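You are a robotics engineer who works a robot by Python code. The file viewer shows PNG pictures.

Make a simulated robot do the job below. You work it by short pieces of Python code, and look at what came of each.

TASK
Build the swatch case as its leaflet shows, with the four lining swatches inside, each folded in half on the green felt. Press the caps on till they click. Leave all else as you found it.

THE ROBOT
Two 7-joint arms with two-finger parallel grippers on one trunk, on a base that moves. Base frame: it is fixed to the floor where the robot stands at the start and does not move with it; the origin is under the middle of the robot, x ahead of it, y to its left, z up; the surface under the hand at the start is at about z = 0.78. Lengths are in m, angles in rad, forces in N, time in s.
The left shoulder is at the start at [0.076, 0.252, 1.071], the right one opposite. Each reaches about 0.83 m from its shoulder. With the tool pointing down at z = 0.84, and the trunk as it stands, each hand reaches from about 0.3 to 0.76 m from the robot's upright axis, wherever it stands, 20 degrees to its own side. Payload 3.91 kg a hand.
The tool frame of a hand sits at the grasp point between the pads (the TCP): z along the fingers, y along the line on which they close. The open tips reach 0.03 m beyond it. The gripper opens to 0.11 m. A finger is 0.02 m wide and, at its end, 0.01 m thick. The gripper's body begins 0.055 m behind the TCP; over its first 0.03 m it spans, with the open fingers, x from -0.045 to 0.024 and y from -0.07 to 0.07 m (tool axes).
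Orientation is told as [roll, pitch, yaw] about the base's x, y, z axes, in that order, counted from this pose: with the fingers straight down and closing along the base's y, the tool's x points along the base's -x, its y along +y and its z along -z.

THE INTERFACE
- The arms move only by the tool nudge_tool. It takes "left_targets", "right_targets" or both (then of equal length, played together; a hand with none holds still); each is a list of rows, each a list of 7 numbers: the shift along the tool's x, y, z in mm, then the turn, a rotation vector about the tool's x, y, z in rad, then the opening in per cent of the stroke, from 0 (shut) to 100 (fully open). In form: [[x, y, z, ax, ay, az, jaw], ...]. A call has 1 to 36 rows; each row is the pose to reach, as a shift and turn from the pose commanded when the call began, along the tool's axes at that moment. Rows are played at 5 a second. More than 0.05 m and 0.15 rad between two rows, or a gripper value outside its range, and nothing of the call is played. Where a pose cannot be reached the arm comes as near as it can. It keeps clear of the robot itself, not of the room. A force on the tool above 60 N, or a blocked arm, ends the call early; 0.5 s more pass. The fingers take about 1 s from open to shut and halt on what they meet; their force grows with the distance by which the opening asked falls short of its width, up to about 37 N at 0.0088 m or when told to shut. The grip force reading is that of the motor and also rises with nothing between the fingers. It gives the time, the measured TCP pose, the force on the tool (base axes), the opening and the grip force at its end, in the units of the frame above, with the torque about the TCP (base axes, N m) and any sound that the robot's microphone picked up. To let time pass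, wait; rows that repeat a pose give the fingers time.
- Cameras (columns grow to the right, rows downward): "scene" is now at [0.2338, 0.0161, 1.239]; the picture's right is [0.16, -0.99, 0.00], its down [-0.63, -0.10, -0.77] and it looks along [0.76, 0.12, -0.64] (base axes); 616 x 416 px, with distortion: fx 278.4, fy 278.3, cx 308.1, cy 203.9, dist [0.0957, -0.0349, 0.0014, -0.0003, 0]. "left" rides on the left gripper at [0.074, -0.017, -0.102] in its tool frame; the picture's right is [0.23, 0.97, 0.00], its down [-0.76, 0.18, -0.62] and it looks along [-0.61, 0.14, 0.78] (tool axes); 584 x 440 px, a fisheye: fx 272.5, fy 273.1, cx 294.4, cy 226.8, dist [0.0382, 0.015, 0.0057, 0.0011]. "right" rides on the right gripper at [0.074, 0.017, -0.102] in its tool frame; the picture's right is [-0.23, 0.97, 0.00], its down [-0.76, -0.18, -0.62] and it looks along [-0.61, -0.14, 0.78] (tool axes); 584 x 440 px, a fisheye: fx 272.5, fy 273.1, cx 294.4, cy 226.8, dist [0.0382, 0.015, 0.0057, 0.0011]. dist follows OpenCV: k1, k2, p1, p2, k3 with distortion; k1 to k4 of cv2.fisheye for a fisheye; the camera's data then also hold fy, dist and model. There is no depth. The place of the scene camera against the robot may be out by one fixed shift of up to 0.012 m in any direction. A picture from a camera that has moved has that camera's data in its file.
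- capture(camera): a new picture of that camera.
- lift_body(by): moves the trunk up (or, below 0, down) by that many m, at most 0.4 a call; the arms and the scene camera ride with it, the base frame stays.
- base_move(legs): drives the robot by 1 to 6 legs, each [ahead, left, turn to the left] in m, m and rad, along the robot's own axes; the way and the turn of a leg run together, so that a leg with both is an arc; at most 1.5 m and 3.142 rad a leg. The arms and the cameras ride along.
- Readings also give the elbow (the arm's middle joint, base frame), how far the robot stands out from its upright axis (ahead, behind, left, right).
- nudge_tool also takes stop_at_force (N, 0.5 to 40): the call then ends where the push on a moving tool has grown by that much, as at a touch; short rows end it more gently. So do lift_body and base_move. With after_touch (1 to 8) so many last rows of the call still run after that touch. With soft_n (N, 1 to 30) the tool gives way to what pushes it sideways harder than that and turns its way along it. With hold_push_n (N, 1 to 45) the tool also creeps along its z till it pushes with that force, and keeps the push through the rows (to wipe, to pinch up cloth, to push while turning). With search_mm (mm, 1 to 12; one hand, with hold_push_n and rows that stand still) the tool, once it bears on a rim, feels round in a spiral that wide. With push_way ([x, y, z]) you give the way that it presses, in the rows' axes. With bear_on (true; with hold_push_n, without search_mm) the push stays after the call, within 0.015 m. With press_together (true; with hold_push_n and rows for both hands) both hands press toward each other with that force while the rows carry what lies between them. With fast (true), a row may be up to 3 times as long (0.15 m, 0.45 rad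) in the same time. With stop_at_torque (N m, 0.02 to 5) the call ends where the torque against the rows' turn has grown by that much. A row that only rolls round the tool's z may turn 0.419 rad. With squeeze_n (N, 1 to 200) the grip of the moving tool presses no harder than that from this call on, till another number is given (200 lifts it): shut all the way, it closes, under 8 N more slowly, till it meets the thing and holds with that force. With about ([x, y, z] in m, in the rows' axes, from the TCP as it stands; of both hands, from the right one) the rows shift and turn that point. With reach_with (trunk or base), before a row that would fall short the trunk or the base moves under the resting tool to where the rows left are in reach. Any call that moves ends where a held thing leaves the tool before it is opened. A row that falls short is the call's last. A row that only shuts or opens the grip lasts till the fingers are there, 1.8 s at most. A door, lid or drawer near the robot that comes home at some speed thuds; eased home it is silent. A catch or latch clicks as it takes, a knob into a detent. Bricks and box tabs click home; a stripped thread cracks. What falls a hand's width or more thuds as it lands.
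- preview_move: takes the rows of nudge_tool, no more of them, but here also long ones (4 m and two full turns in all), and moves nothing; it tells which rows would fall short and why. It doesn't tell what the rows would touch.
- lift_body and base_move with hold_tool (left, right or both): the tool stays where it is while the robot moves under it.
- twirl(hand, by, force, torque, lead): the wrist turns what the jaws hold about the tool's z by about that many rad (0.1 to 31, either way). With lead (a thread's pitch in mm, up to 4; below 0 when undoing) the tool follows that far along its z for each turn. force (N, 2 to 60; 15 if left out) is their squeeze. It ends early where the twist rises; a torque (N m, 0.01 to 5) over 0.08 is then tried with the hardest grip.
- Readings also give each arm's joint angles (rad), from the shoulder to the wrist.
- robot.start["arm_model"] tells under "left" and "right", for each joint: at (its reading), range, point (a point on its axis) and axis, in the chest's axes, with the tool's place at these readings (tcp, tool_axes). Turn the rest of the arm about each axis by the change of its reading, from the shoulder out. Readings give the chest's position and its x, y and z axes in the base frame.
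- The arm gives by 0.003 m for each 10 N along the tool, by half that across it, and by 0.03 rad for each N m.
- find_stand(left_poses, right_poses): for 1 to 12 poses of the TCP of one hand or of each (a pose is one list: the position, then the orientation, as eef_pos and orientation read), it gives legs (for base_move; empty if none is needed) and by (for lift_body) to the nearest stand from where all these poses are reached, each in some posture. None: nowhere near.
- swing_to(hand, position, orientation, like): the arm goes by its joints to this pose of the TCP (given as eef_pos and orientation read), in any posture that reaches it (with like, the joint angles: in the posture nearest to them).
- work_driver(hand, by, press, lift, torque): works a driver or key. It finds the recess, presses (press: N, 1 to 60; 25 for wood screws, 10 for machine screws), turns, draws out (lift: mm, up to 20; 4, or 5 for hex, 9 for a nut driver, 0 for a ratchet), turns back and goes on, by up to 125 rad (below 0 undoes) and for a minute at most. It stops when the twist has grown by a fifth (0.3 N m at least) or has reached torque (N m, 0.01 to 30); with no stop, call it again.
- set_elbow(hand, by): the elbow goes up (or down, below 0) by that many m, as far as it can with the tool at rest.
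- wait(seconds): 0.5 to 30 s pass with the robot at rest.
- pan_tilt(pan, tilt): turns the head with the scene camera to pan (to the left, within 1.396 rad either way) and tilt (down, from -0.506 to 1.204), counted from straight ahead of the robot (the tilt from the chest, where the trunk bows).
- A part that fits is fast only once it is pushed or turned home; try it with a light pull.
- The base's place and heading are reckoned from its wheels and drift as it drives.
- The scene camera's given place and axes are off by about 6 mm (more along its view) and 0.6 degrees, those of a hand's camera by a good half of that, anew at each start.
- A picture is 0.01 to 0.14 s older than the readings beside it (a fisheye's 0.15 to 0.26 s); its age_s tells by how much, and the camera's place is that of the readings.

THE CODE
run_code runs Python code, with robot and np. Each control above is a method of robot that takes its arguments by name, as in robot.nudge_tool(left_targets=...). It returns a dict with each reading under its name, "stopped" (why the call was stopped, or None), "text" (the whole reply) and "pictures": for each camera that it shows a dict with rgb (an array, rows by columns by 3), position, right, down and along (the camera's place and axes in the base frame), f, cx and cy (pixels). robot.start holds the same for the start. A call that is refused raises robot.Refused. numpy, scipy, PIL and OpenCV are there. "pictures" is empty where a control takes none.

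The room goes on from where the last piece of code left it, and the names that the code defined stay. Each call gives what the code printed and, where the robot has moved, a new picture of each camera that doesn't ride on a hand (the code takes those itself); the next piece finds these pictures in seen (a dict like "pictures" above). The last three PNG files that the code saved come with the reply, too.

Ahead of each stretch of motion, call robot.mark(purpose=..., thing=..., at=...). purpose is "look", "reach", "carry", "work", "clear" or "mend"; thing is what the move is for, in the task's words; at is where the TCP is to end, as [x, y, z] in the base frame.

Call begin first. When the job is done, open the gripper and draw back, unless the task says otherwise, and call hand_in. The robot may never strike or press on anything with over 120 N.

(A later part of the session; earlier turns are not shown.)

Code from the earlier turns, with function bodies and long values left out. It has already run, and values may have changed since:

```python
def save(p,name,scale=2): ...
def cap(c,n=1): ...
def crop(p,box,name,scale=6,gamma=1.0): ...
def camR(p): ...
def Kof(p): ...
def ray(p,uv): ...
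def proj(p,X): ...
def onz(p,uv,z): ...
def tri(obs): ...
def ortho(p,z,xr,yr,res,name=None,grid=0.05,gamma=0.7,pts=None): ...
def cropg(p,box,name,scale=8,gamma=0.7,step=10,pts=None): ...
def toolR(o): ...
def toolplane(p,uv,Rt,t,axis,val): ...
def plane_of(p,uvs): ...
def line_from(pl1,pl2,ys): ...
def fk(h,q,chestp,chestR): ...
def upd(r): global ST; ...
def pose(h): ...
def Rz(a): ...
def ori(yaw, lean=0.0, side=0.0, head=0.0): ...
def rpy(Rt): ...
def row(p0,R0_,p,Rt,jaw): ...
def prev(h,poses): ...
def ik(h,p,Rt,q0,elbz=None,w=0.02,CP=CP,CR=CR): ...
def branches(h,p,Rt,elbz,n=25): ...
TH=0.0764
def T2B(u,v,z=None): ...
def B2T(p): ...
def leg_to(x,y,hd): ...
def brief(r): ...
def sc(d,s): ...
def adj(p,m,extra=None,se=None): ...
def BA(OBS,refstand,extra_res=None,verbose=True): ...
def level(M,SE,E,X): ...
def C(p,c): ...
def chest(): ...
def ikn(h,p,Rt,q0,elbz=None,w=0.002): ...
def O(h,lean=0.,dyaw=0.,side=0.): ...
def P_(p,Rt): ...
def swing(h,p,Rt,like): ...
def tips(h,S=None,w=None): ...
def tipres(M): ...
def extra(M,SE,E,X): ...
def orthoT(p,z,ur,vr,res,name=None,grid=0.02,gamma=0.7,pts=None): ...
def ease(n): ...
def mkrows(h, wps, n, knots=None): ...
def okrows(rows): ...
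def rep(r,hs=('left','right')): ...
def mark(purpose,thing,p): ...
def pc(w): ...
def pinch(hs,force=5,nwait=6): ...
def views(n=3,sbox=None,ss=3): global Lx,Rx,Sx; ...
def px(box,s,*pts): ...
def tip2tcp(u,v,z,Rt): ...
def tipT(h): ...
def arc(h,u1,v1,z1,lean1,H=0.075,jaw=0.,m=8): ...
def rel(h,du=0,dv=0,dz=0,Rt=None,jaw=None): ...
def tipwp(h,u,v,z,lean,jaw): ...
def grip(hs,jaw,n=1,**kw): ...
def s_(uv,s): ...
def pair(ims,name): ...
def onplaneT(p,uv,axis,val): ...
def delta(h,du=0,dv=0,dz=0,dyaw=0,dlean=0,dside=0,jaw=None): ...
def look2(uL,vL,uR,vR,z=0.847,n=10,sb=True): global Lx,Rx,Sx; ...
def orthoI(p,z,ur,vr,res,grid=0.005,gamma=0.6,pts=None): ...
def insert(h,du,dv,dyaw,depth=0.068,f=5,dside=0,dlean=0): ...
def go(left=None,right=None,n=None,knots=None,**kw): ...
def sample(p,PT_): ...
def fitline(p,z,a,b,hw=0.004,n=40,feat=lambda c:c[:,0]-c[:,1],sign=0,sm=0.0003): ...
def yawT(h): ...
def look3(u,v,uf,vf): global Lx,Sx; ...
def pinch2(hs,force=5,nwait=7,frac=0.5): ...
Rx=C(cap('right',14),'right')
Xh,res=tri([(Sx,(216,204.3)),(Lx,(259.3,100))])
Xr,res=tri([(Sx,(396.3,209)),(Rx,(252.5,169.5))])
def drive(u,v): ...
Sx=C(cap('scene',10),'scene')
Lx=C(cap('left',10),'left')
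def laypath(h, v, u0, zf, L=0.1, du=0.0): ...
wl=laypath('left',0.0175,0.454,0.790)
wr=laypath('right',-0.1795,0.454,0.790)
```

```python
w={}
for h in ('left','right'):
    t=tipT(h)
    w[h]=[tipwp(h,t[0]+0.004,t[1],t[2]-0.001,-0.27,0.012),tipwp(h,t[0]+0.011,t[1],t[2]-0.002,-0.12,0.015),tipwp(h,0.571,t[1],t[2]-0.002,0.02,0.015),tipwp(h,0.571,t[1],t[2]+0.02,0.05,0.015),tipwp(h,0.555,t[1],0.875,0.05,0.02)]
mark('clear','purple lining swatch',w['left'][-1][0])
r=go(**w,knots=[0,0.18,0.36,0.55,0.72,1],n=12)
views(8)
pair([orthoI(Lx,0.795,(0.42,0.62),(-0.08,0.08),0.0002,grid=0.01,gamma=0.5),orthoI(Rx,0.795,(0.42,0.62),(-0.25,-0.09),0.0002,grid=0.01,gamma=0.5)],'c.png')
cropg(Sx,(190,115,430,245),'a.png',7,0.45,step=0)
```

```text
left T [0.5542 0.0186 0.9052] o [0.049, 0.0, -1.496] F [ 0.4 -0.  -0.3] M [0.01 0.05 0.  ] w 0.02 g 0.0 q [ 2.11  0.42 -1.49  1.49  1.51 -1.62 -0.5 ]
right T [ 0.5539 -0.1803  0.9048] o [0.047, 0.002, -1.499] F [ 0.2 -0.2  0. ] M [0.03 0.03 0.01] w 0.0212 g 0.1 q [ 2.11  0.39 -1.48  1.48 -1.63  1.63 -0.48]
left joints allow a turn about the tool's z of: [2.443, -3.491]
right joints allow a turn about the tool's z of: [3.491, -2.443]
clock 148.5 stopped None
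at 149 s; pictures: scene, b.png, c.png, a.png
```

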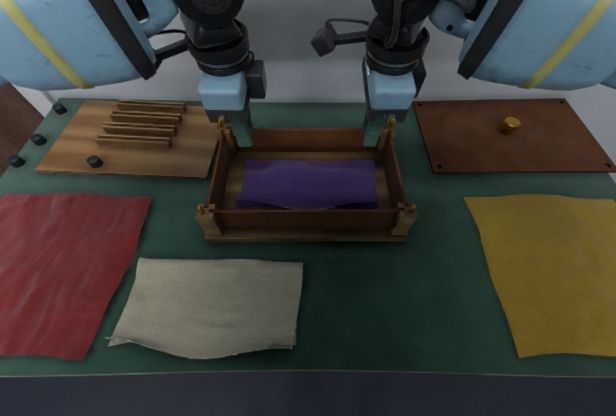

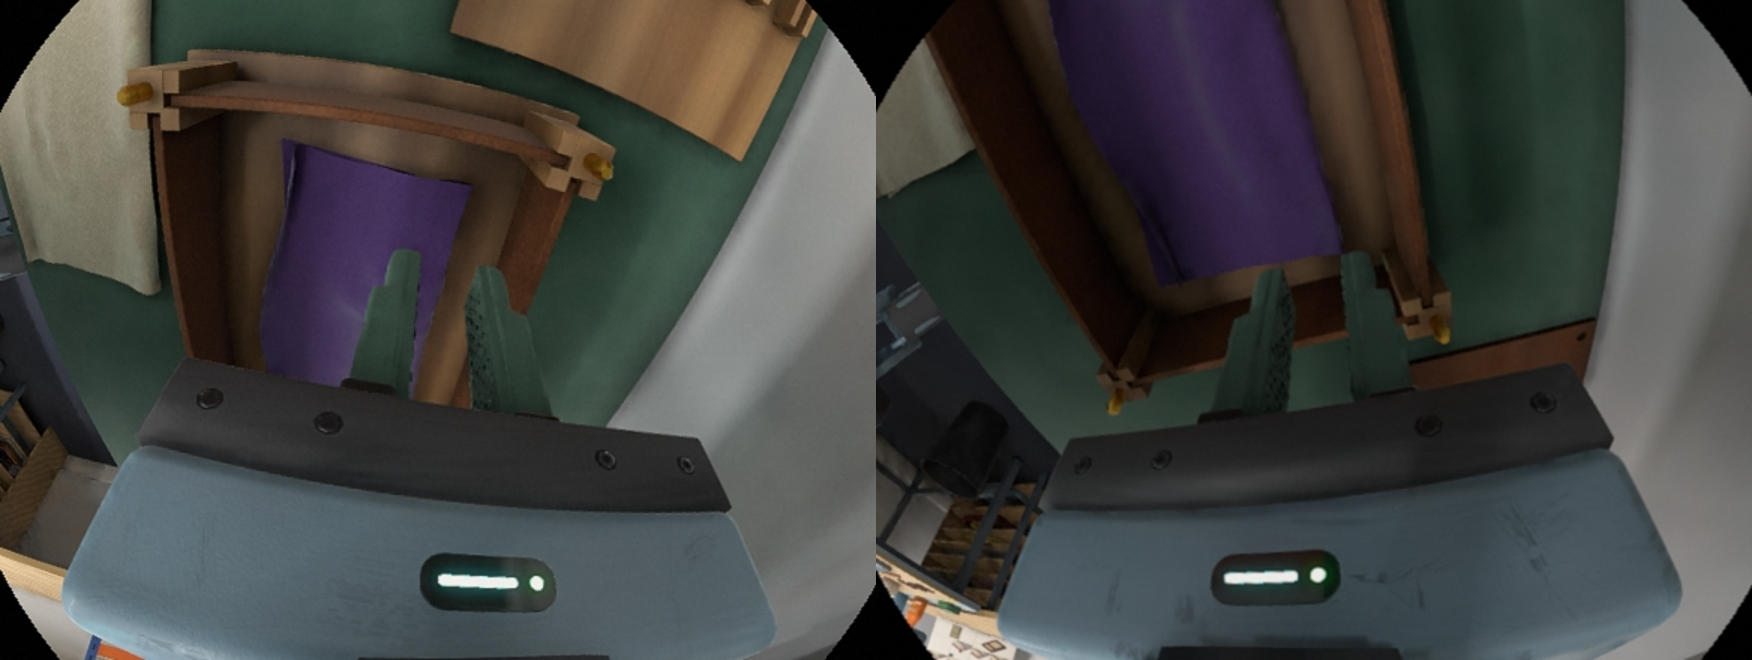

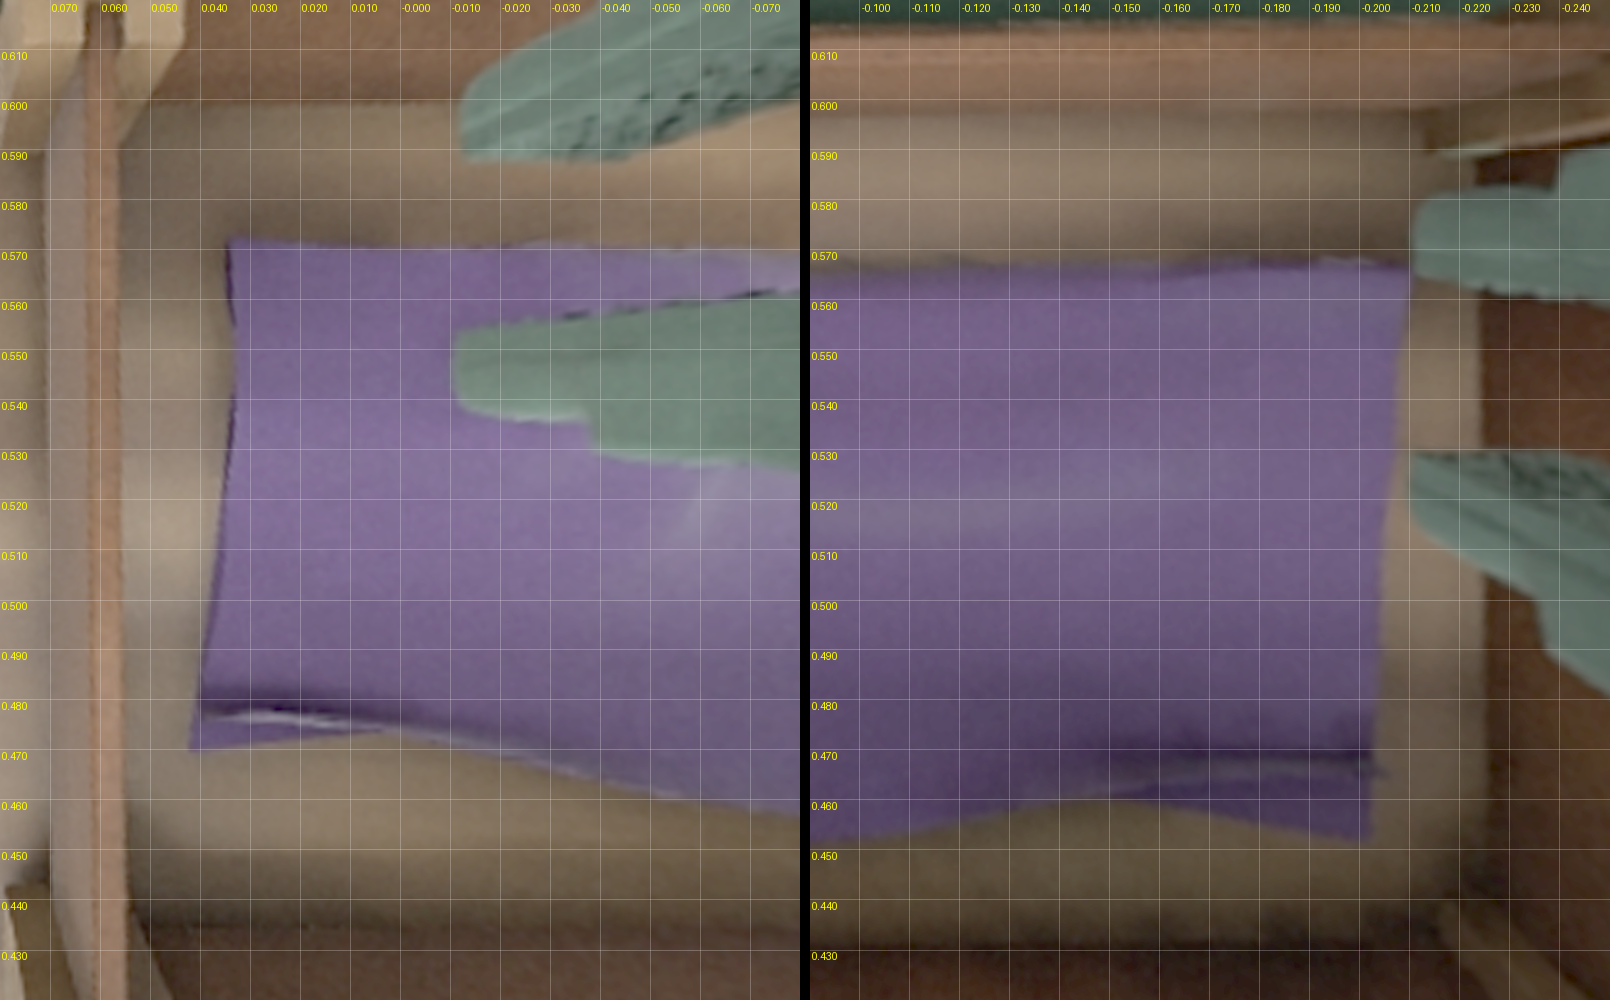

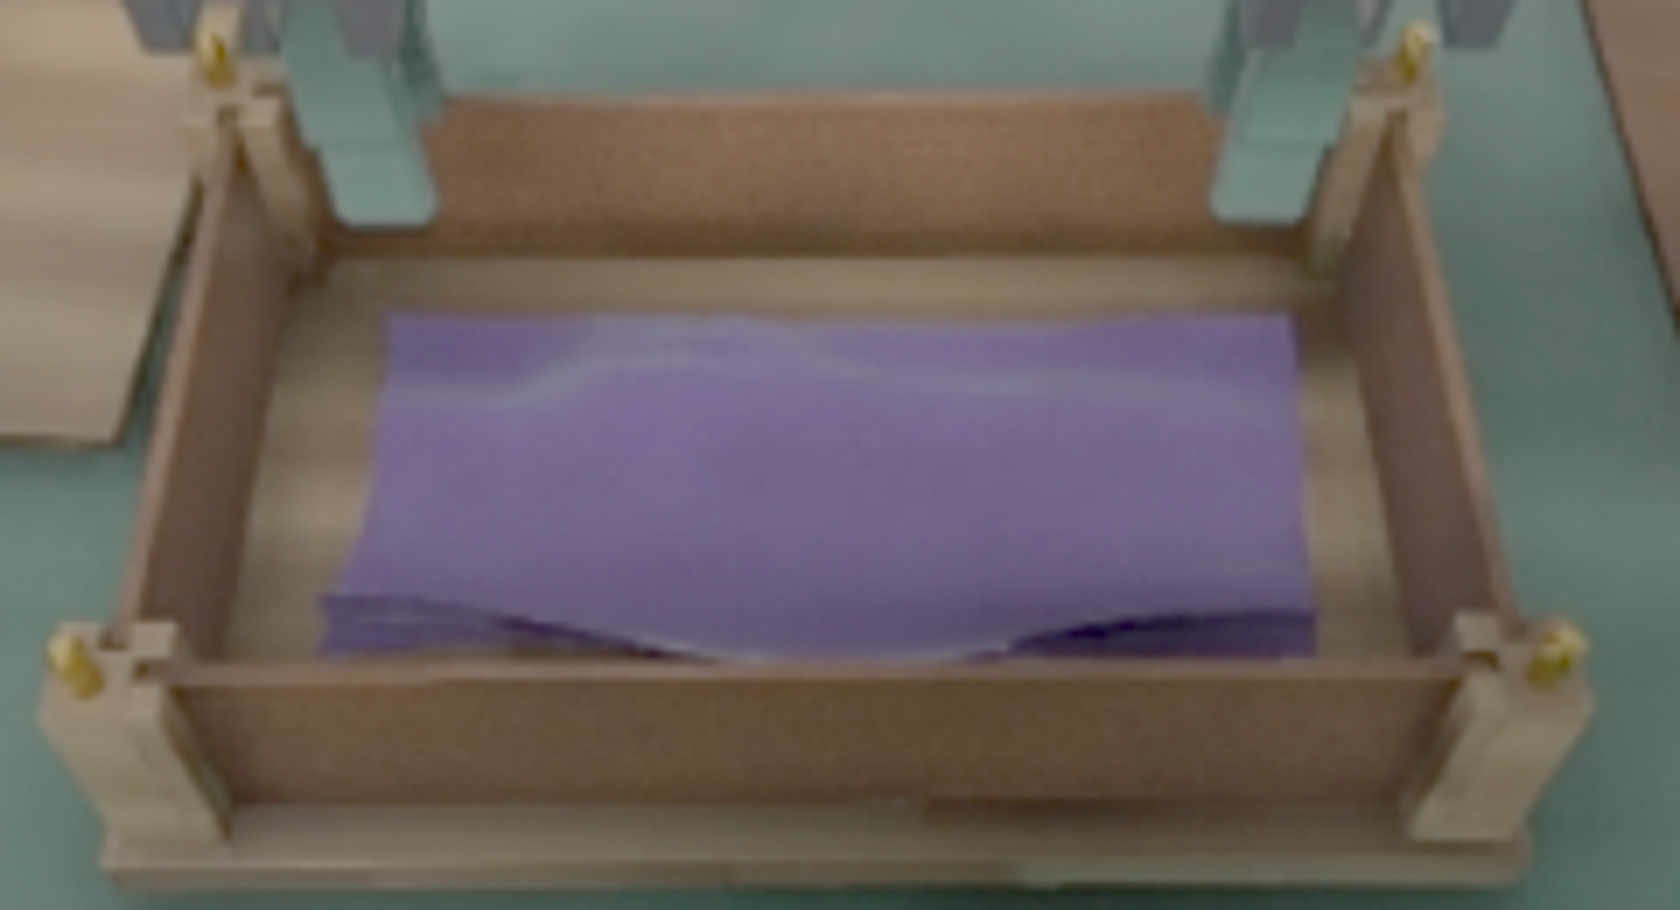

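```python
Lx=C(cap('left',20),'left'); Rx=C(cap('right',20),'right')
cropg(Lx,(175,80,330,150),'a.png',11,0.4,step=0)
cropg(Rx,(160,130,330,210),'b.png',10,0.4,step=0)
```

```text
at 149 s; pictures: a.png, b.png
```

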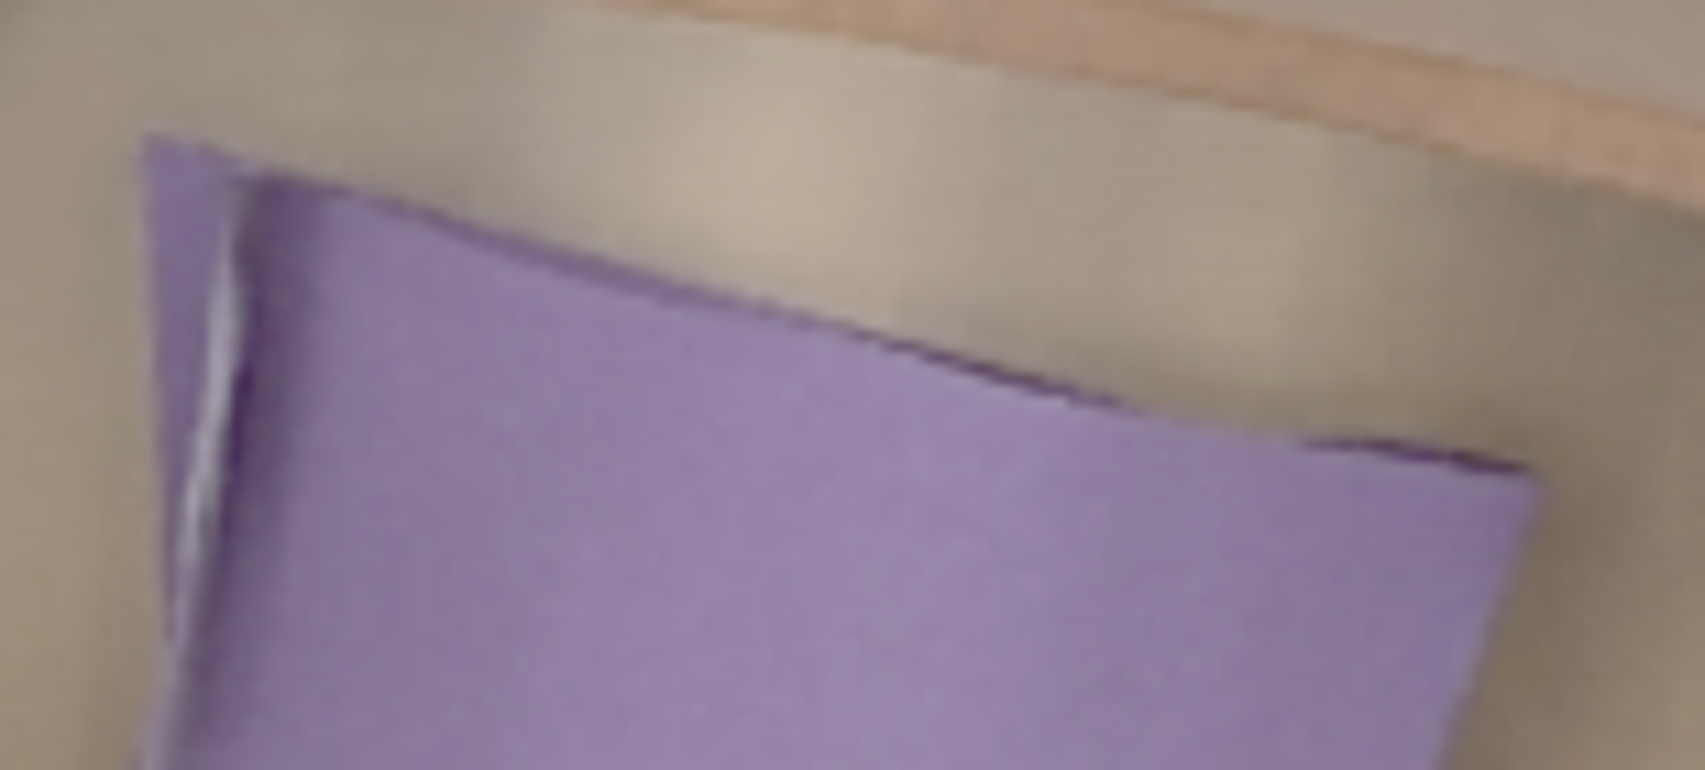

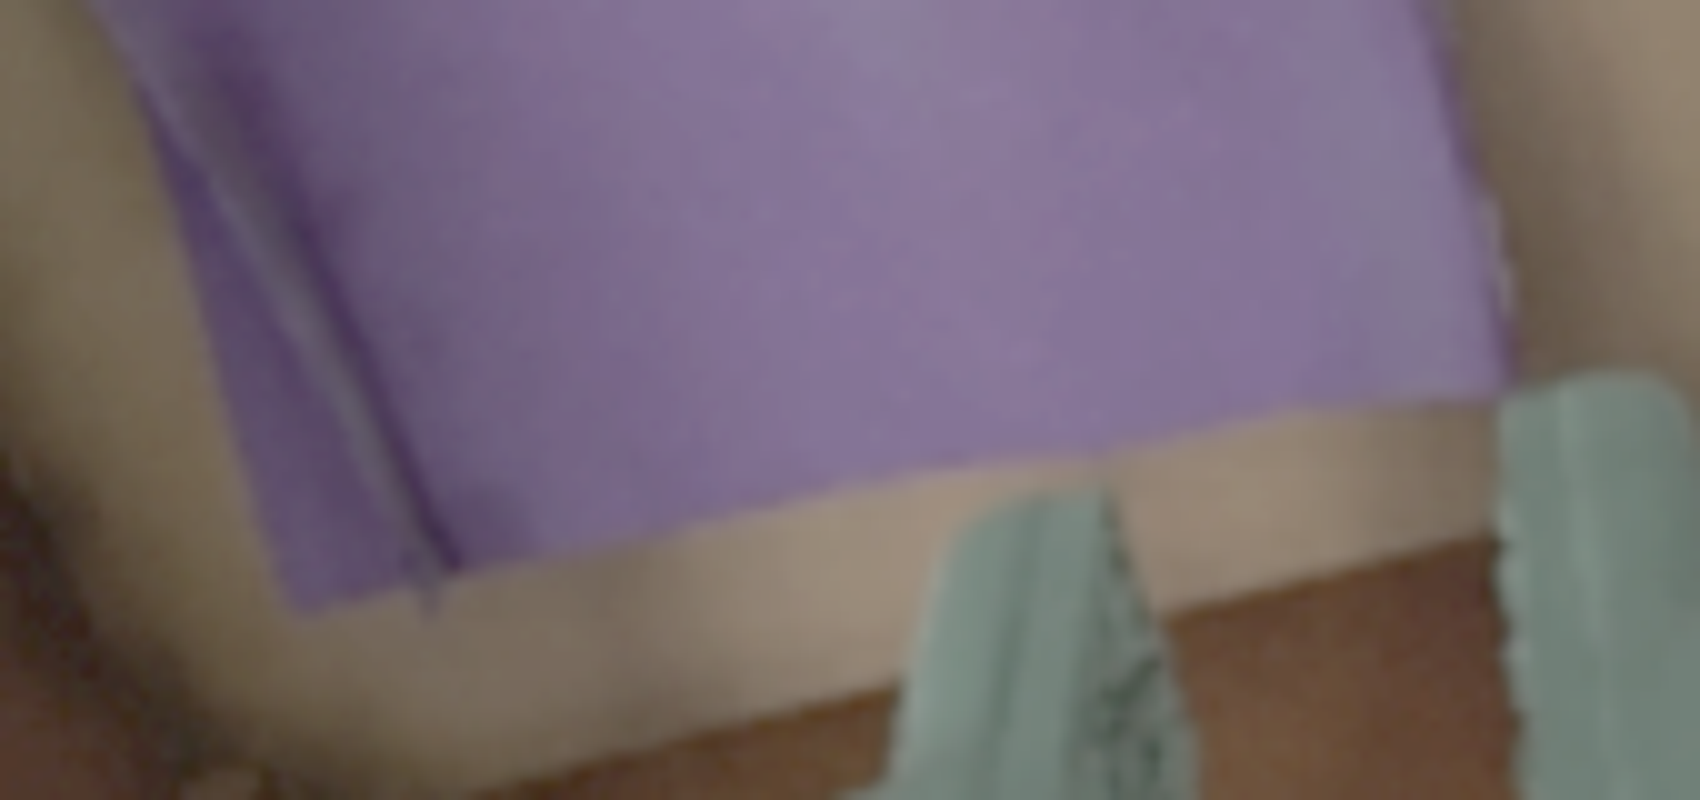

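```python
c=B2T(onz(Sx,[s_((277,516),2),s_((607,525),2)],0.783)); print(c)
vm=c[:,1].mean()
hl=T2B(0.371,vm+0.1,0.86); hr=T2B(0.363,vm-0.1,0.86)
wl=[(T2B(0.47,0.09,0.912),O('left',0.03),0.025),(T2B(0.385,vm+0.093,0.90),O('left'),0.03),(hl,O('left'),0.03)]
wr=[(T2B(0.465,-0.11,0.912),O('right',0.03),0.025),(T2B(0.378,vm-0.107,0.90),O('right'),0.03),(hr,O('right'),0.03)]
mark('reach','beige lining swatch',hl)
r=go(left=wl,right=wr,n=12)
views(8)
pair([orthoI(Lx,0.783,(0.24,0.43),(0.06,0.22),0.0002,grid=0.01,gamma=0.7),orthoI(Rx,0.783,(0.24,0.43),(-0.12,0.04),0.0002,grid=0.01,gamma=0.7)],'c.png')
```

```text
[[ 0.3829  0.179   0.783 ]
 [ 0.3731 -0.0761  0.783 ]]
left T [0.3696 0.1502 0.8606] o [0.002, 0.003, -1.494] F [ 0.3 -0.  -0.2] M [0.   0.05 0.  ] w 0.029 g 0.0 q [ 2.    1.03 -1.51  2.31  1.49 -1.58 -0.29]
right T [ 0.3621 -0.0477  0.8599] o [0.0, 0.002, -1.492] F [-0.1 -0.3 -0.1] M [ 0.05 -0.    0.01] w 0.0311 g 0.1 q [ 2.01  0.14 -1.54  1.9  -1.67  1.61  0.18]
left joints allow a turn about the tool's z of: [2.618, -3.316]
right joints allow a turn about the tool's z of: [2.793, -3.142]
clock 151.4 stopped None
at 151 s; pictures: scene, a.png, b.png, c.png
```

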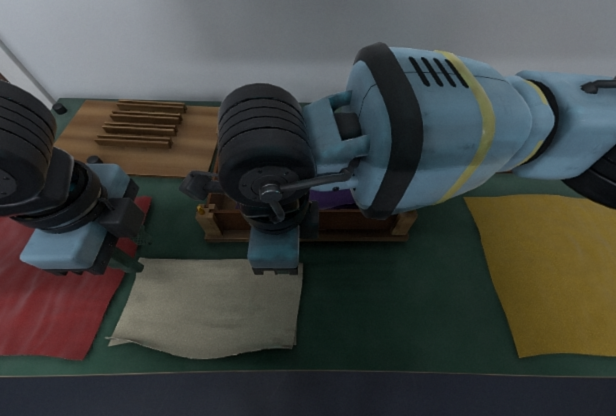

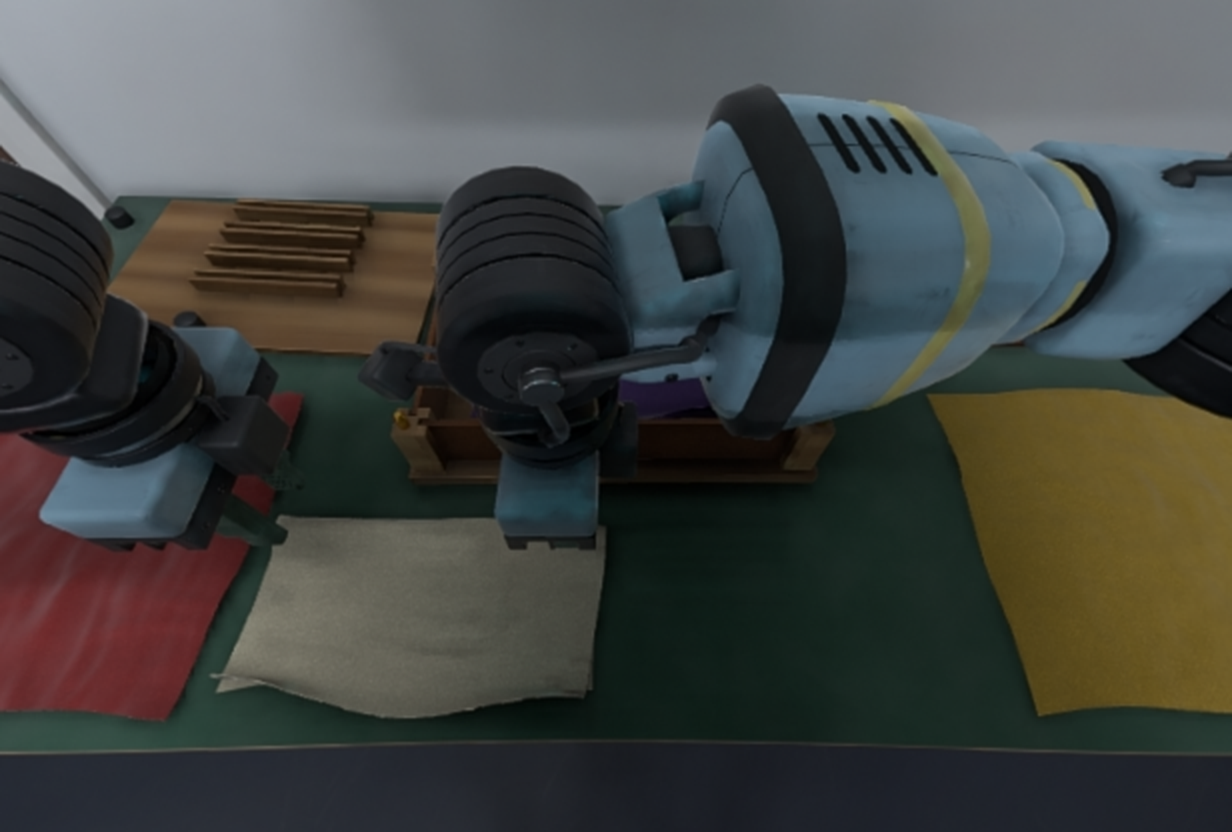

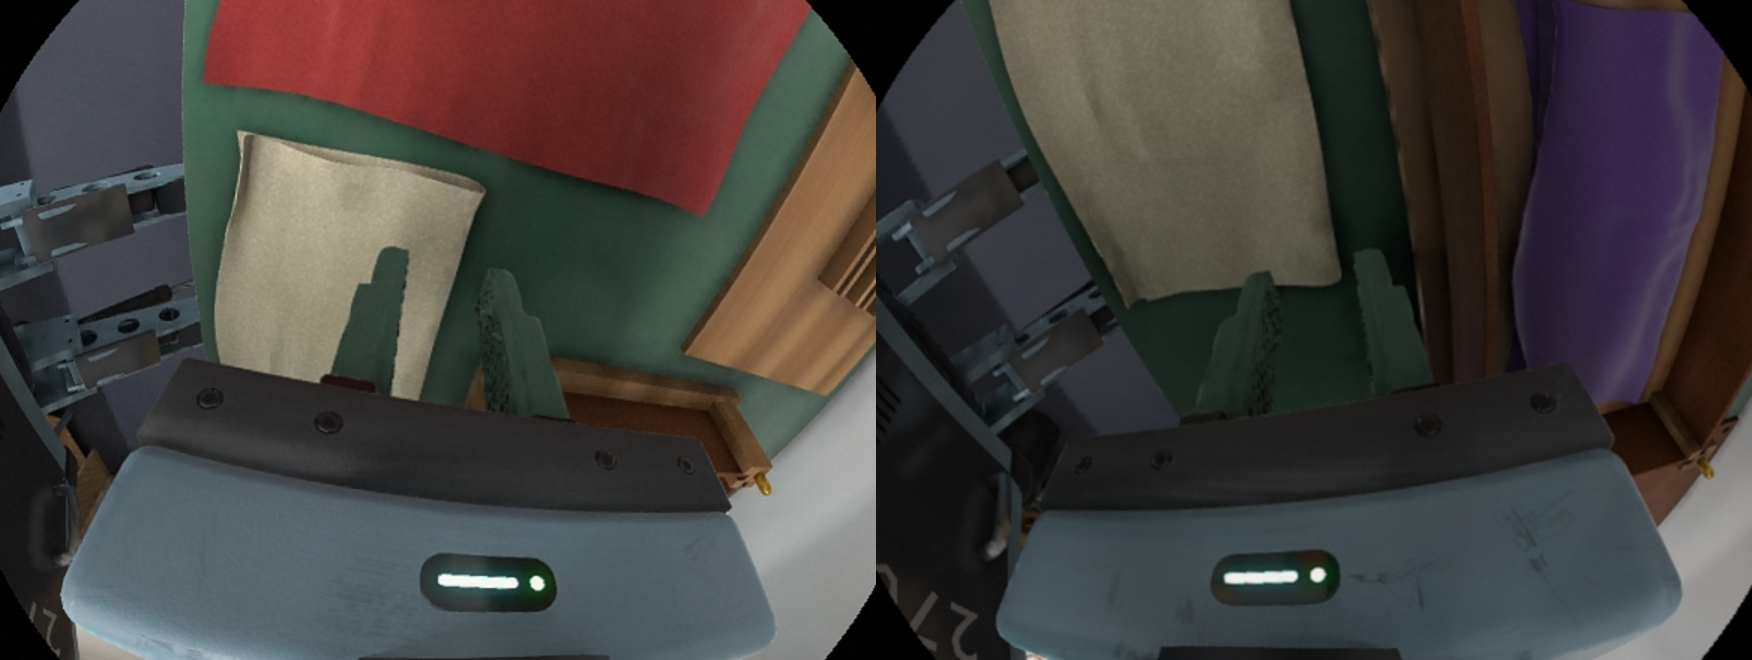

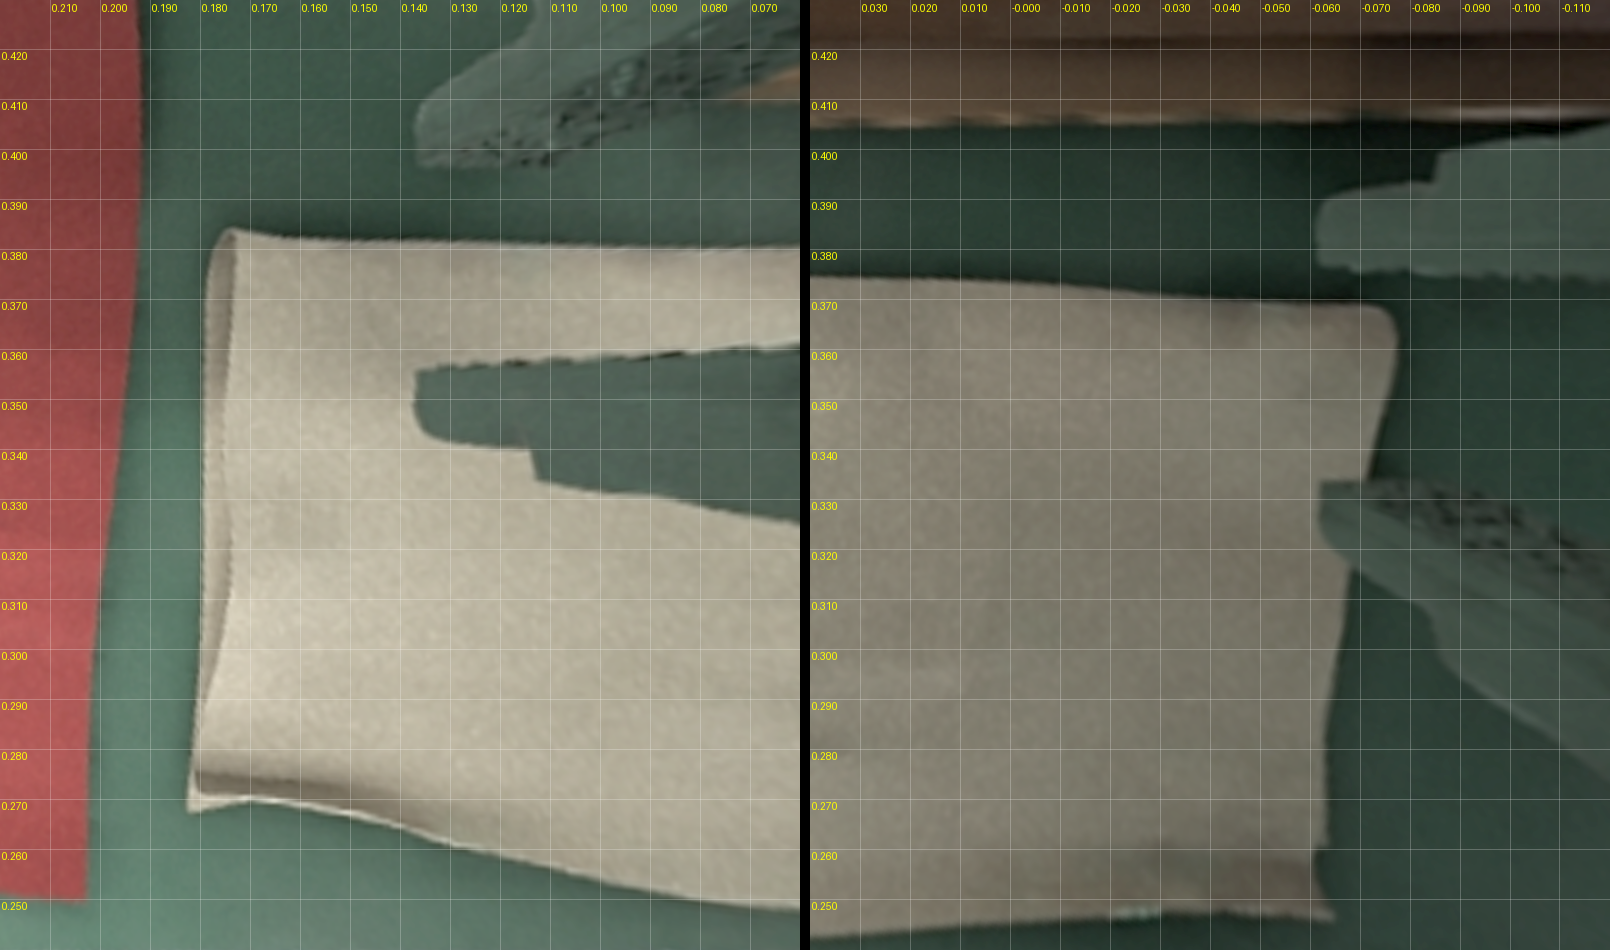

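```python
PLb=T2B(0.369,0.151,0.819); PRb=T2B(0.357,-0.048,0.819)
mark('reach','beige lining swatch',PLb)
r=go(left=[(PLb+[0,0,0.02],O('left'),0.03),(PLb,O('left'),0.03)],right=[(PRb+[0,0,0.02],O('right'),0.03),(PRb,O('right'),0.03)],n=4)
if r and not r['stopped']:
    mark('work','beige lining swatch',PLb+T2B(-0.015,0,-0.008))
    r=pinch2(['left','right'],nwait=6,frac=0.4)
views(4)
```

```text
left T [0.3697 0.1512 0.8185] o [0.002, 0.003, -1.494] F [ 0.5  0.1 -0.2] M [0.   0.06 0.  ] w 0.029 g 0.0 q [ 1.9   1.02 -1.56  2.29  1.37 -1.52 -0.3 ]
right T [ 0.3578 -0.0486  0.8194] o [0.0, 0.003, -1.492] F [-0.1  0.2  0.4] M [-0.02 -0.02  0.01] w 0.0311 g 0.1 q [ 1.95  0.15 -1.61  1.9  -1.75  1.56  0.18]
left joints allow a turn about the tool's z of: [2.618, -3.316]
right joints allow a turn about the tool's z of: [2.967, -3.142]
clock 152.7 stopped None
left T [0.3586 0.151  0.8089] o [0.002, -0.002, -1.495] F [ 2.8 -0.   5.1] M [ 0.02  0.01 -0.02] w 0.0018 g 31.3 q [ 1.87  1.04 -1.56  2.32  1.34 -1.5  -0.28]
right T [ 0.3465 -0.0485  0.8102] o [0.005, 0.0, -1.494] F [ 2.2 -0.3  6.2] M [-0.01 -0.13  0.02] w 0.0083 g 5.2 q [ 1.94  0.14 -1.62  1.92 -1.78  1.56  0.22]
left joints allow a turn about the tool's z of: [2.618, -3.316]
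right joints allow a turn about the tool's z of: [2.967, -3.142]
clock 155.2 stopped None
at 155 s; pictures: scene, a.png, b.png
```

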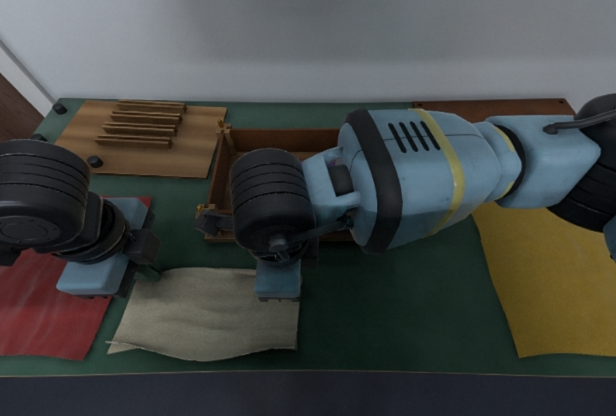

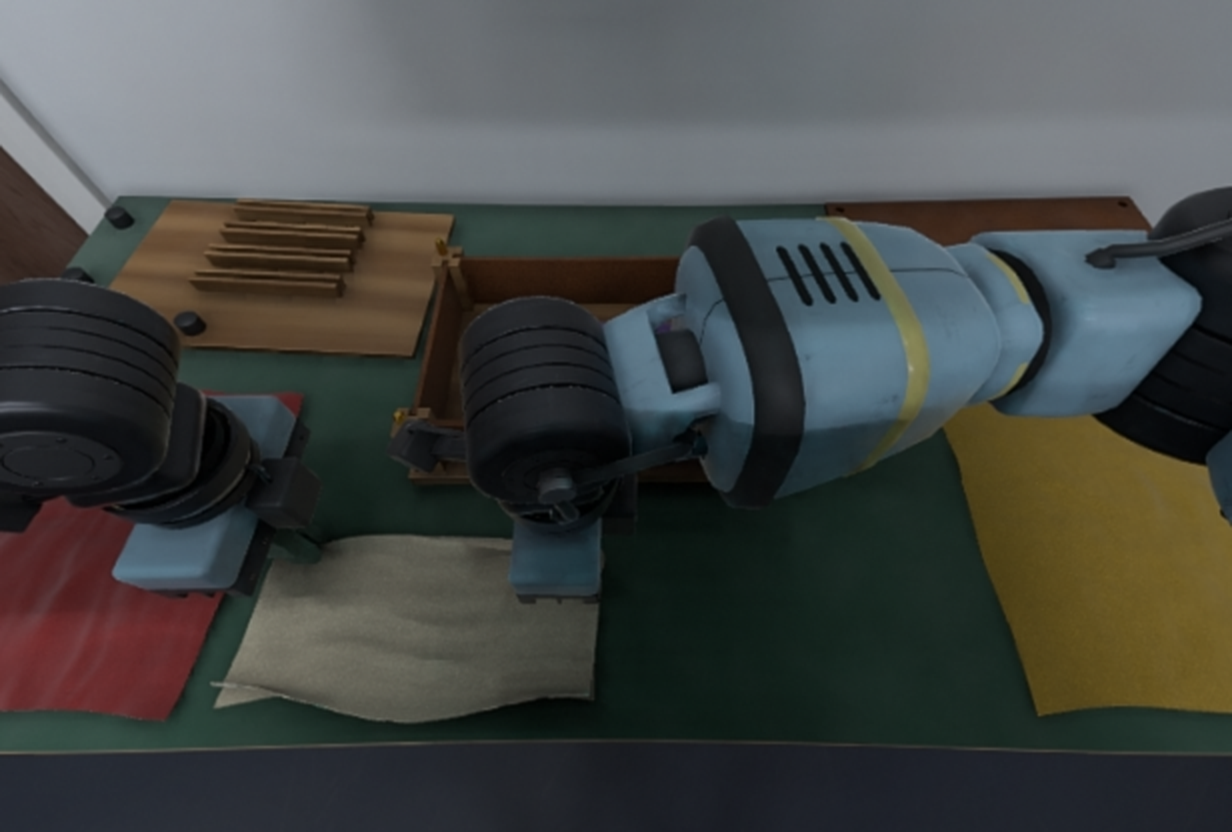

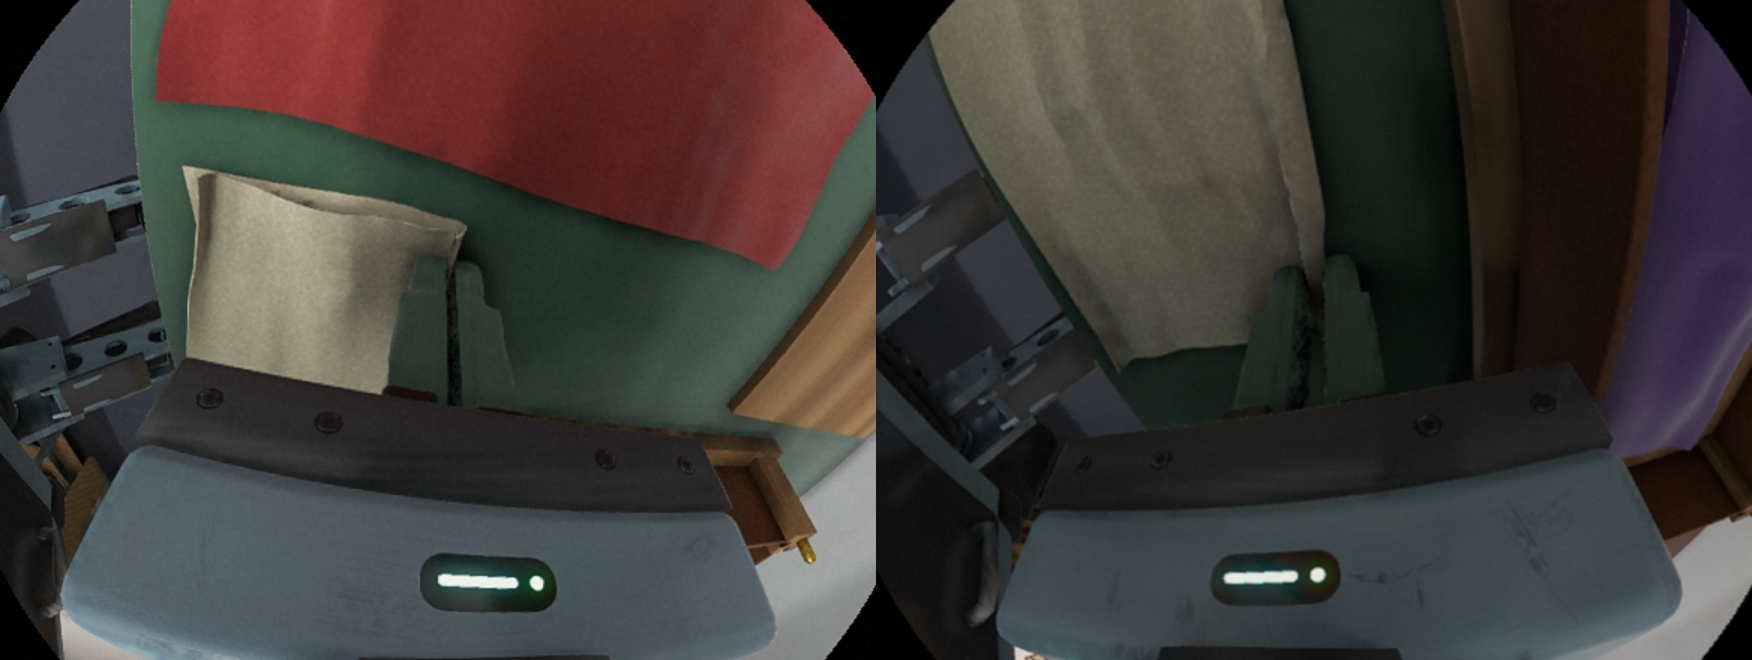

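```python
r=grip(['left','right'],0.)
if max(r['left_gripper_width'],r['right_gripper_width'])<0.005 and min(r['left_gripper_width'],r['right_gripper_width'])>0.001:
    w={}
    for h,v1 in (('left',0.0185),('right',-0.1805)):
        t=tipT(h)
        w[h]=[tipwp(h,t[0]-0.002,t[1],0.80,0.0,0.),tipwp(h,0.345,t[1]+(v1-t[1])*0.05,0.88,0.06,0.),tipwp(h,0.385,t[1]+(v1-t[1])*0.7,0.97,0.18,0.),tipwp(h,0.455,v1,0.982,0.18,0.)]
    mark('carry','beige lining swatch',w['left'][-1][0])
    r=go(**w,knots=[0,0.13,0.38,0.75,1],n=18)
views(6)
```

```text
left T [0.3585 0.151  0.8089] o [0.002, -0.002, -1.495] F [ 2.7 -0.1  5.1] M [ 0.02 -0.   -0.02] w 0.0018 g 31.4 q [ 1.87  1.04 -1.56  2.32  1.34 -1.5  -0.28]
right T [ 0.3465 -0.0485  0.8102] o [0.005, 0.0, -1.494] F [ 2.3 -0.3  6. ] M [ 0.02 -0.11  0.02] w 0.0083 g 5.9 q [ 1.94  0.14 -1.62  1.92 -1.78  1.56  0.22]
left_mean force: [2.71, 0.07, 5.09]
right_mean force: [2.3, -0.05, 6.01]
left joints allow a turn about the tool's z of: [2.618, -3.316]
right joints allow a turn about the tool's z of: [2.967, -3.142]
clock 155.5 stopped None
at 156 s; pictures: scene, a.png, b.png
```

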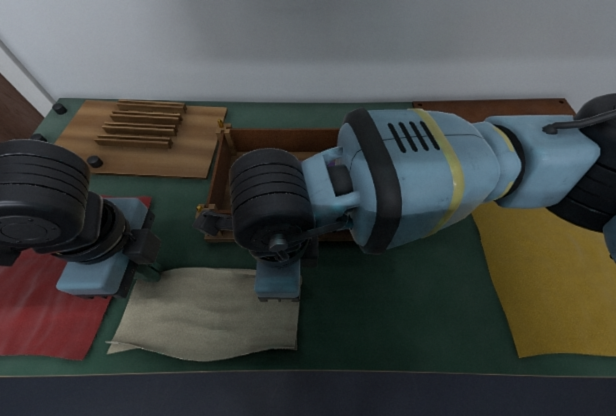

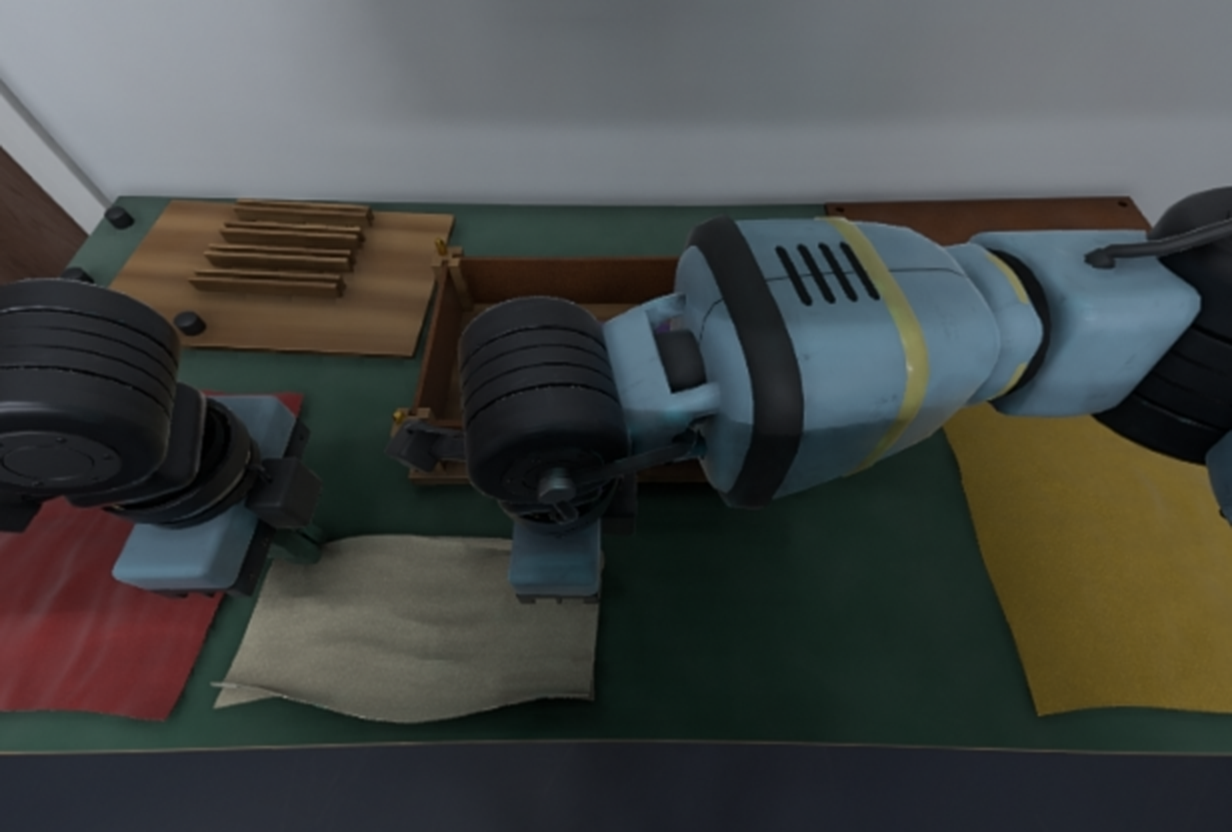

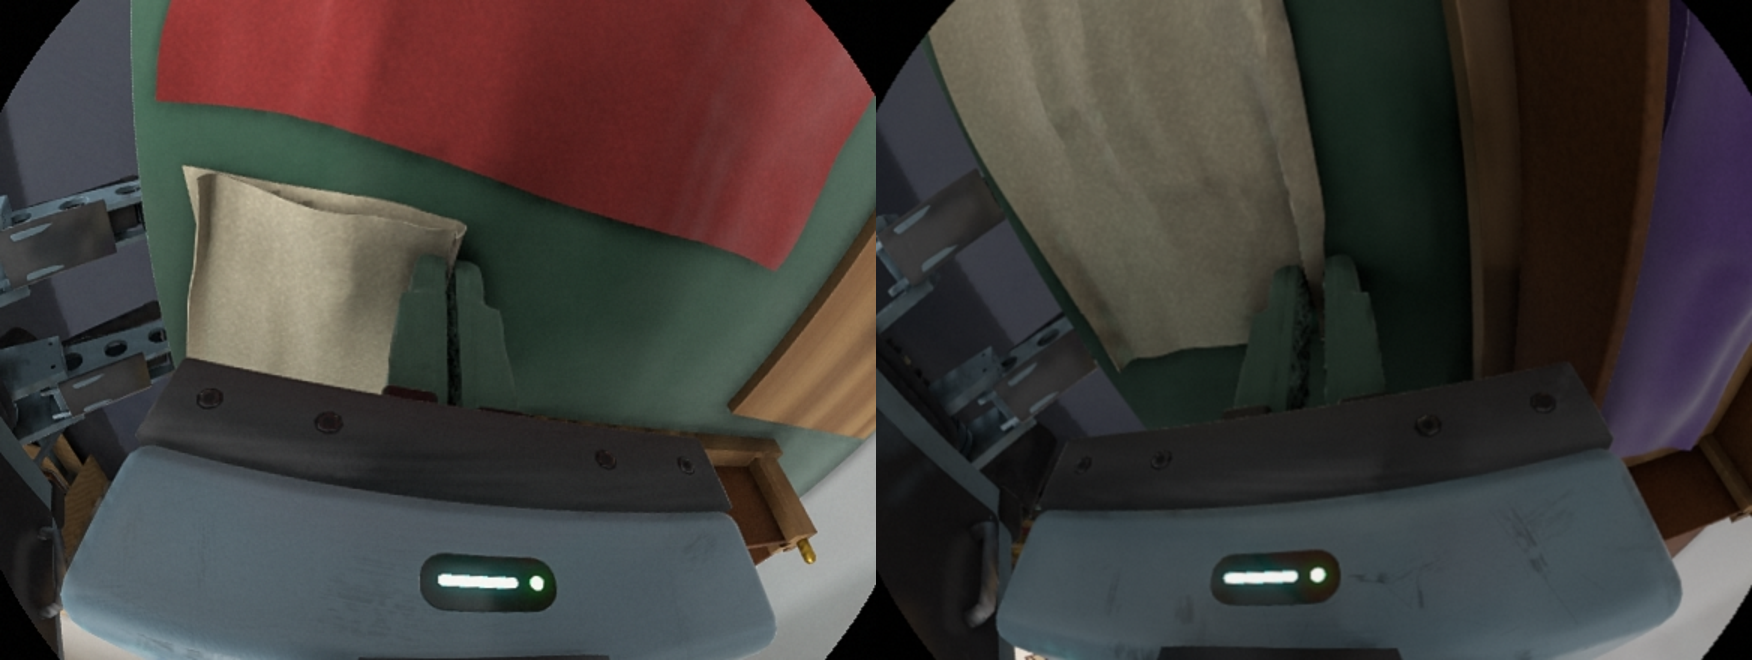

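```python
mark('mend','beige lining swatch',pose('right')[0])
r=upd(robot.nudge_tool(right_targets=[[0,0,0,0,0,0,pc(0.0125)],[0,0,0,0,0,0,0],[0,0,0,0,0,0,0]],squeeze_n=200)); rep(r,['right'])
views(3)
```

```text
right T [ 0.3469 -0.0478  0.811 ] o [0.0, 0.0, -1.494] F [ 0.3 -0.2 -0.4] M [0.03 0.03 0.01] w 0.0018 g 36.7 q [ 1.93  0.14 -1.62  1.92 -1.77  1.56  0.21]
left_mean force: [2.44, -0.08, 4.98]
right_mean force: [0.08, -0.03, 0.35]
right joints allow a turn about the tool's z of: [2.967, -3.142]
clock 162.9 stopped None
at 163 s; pictures: scene, a.png, b.png
```

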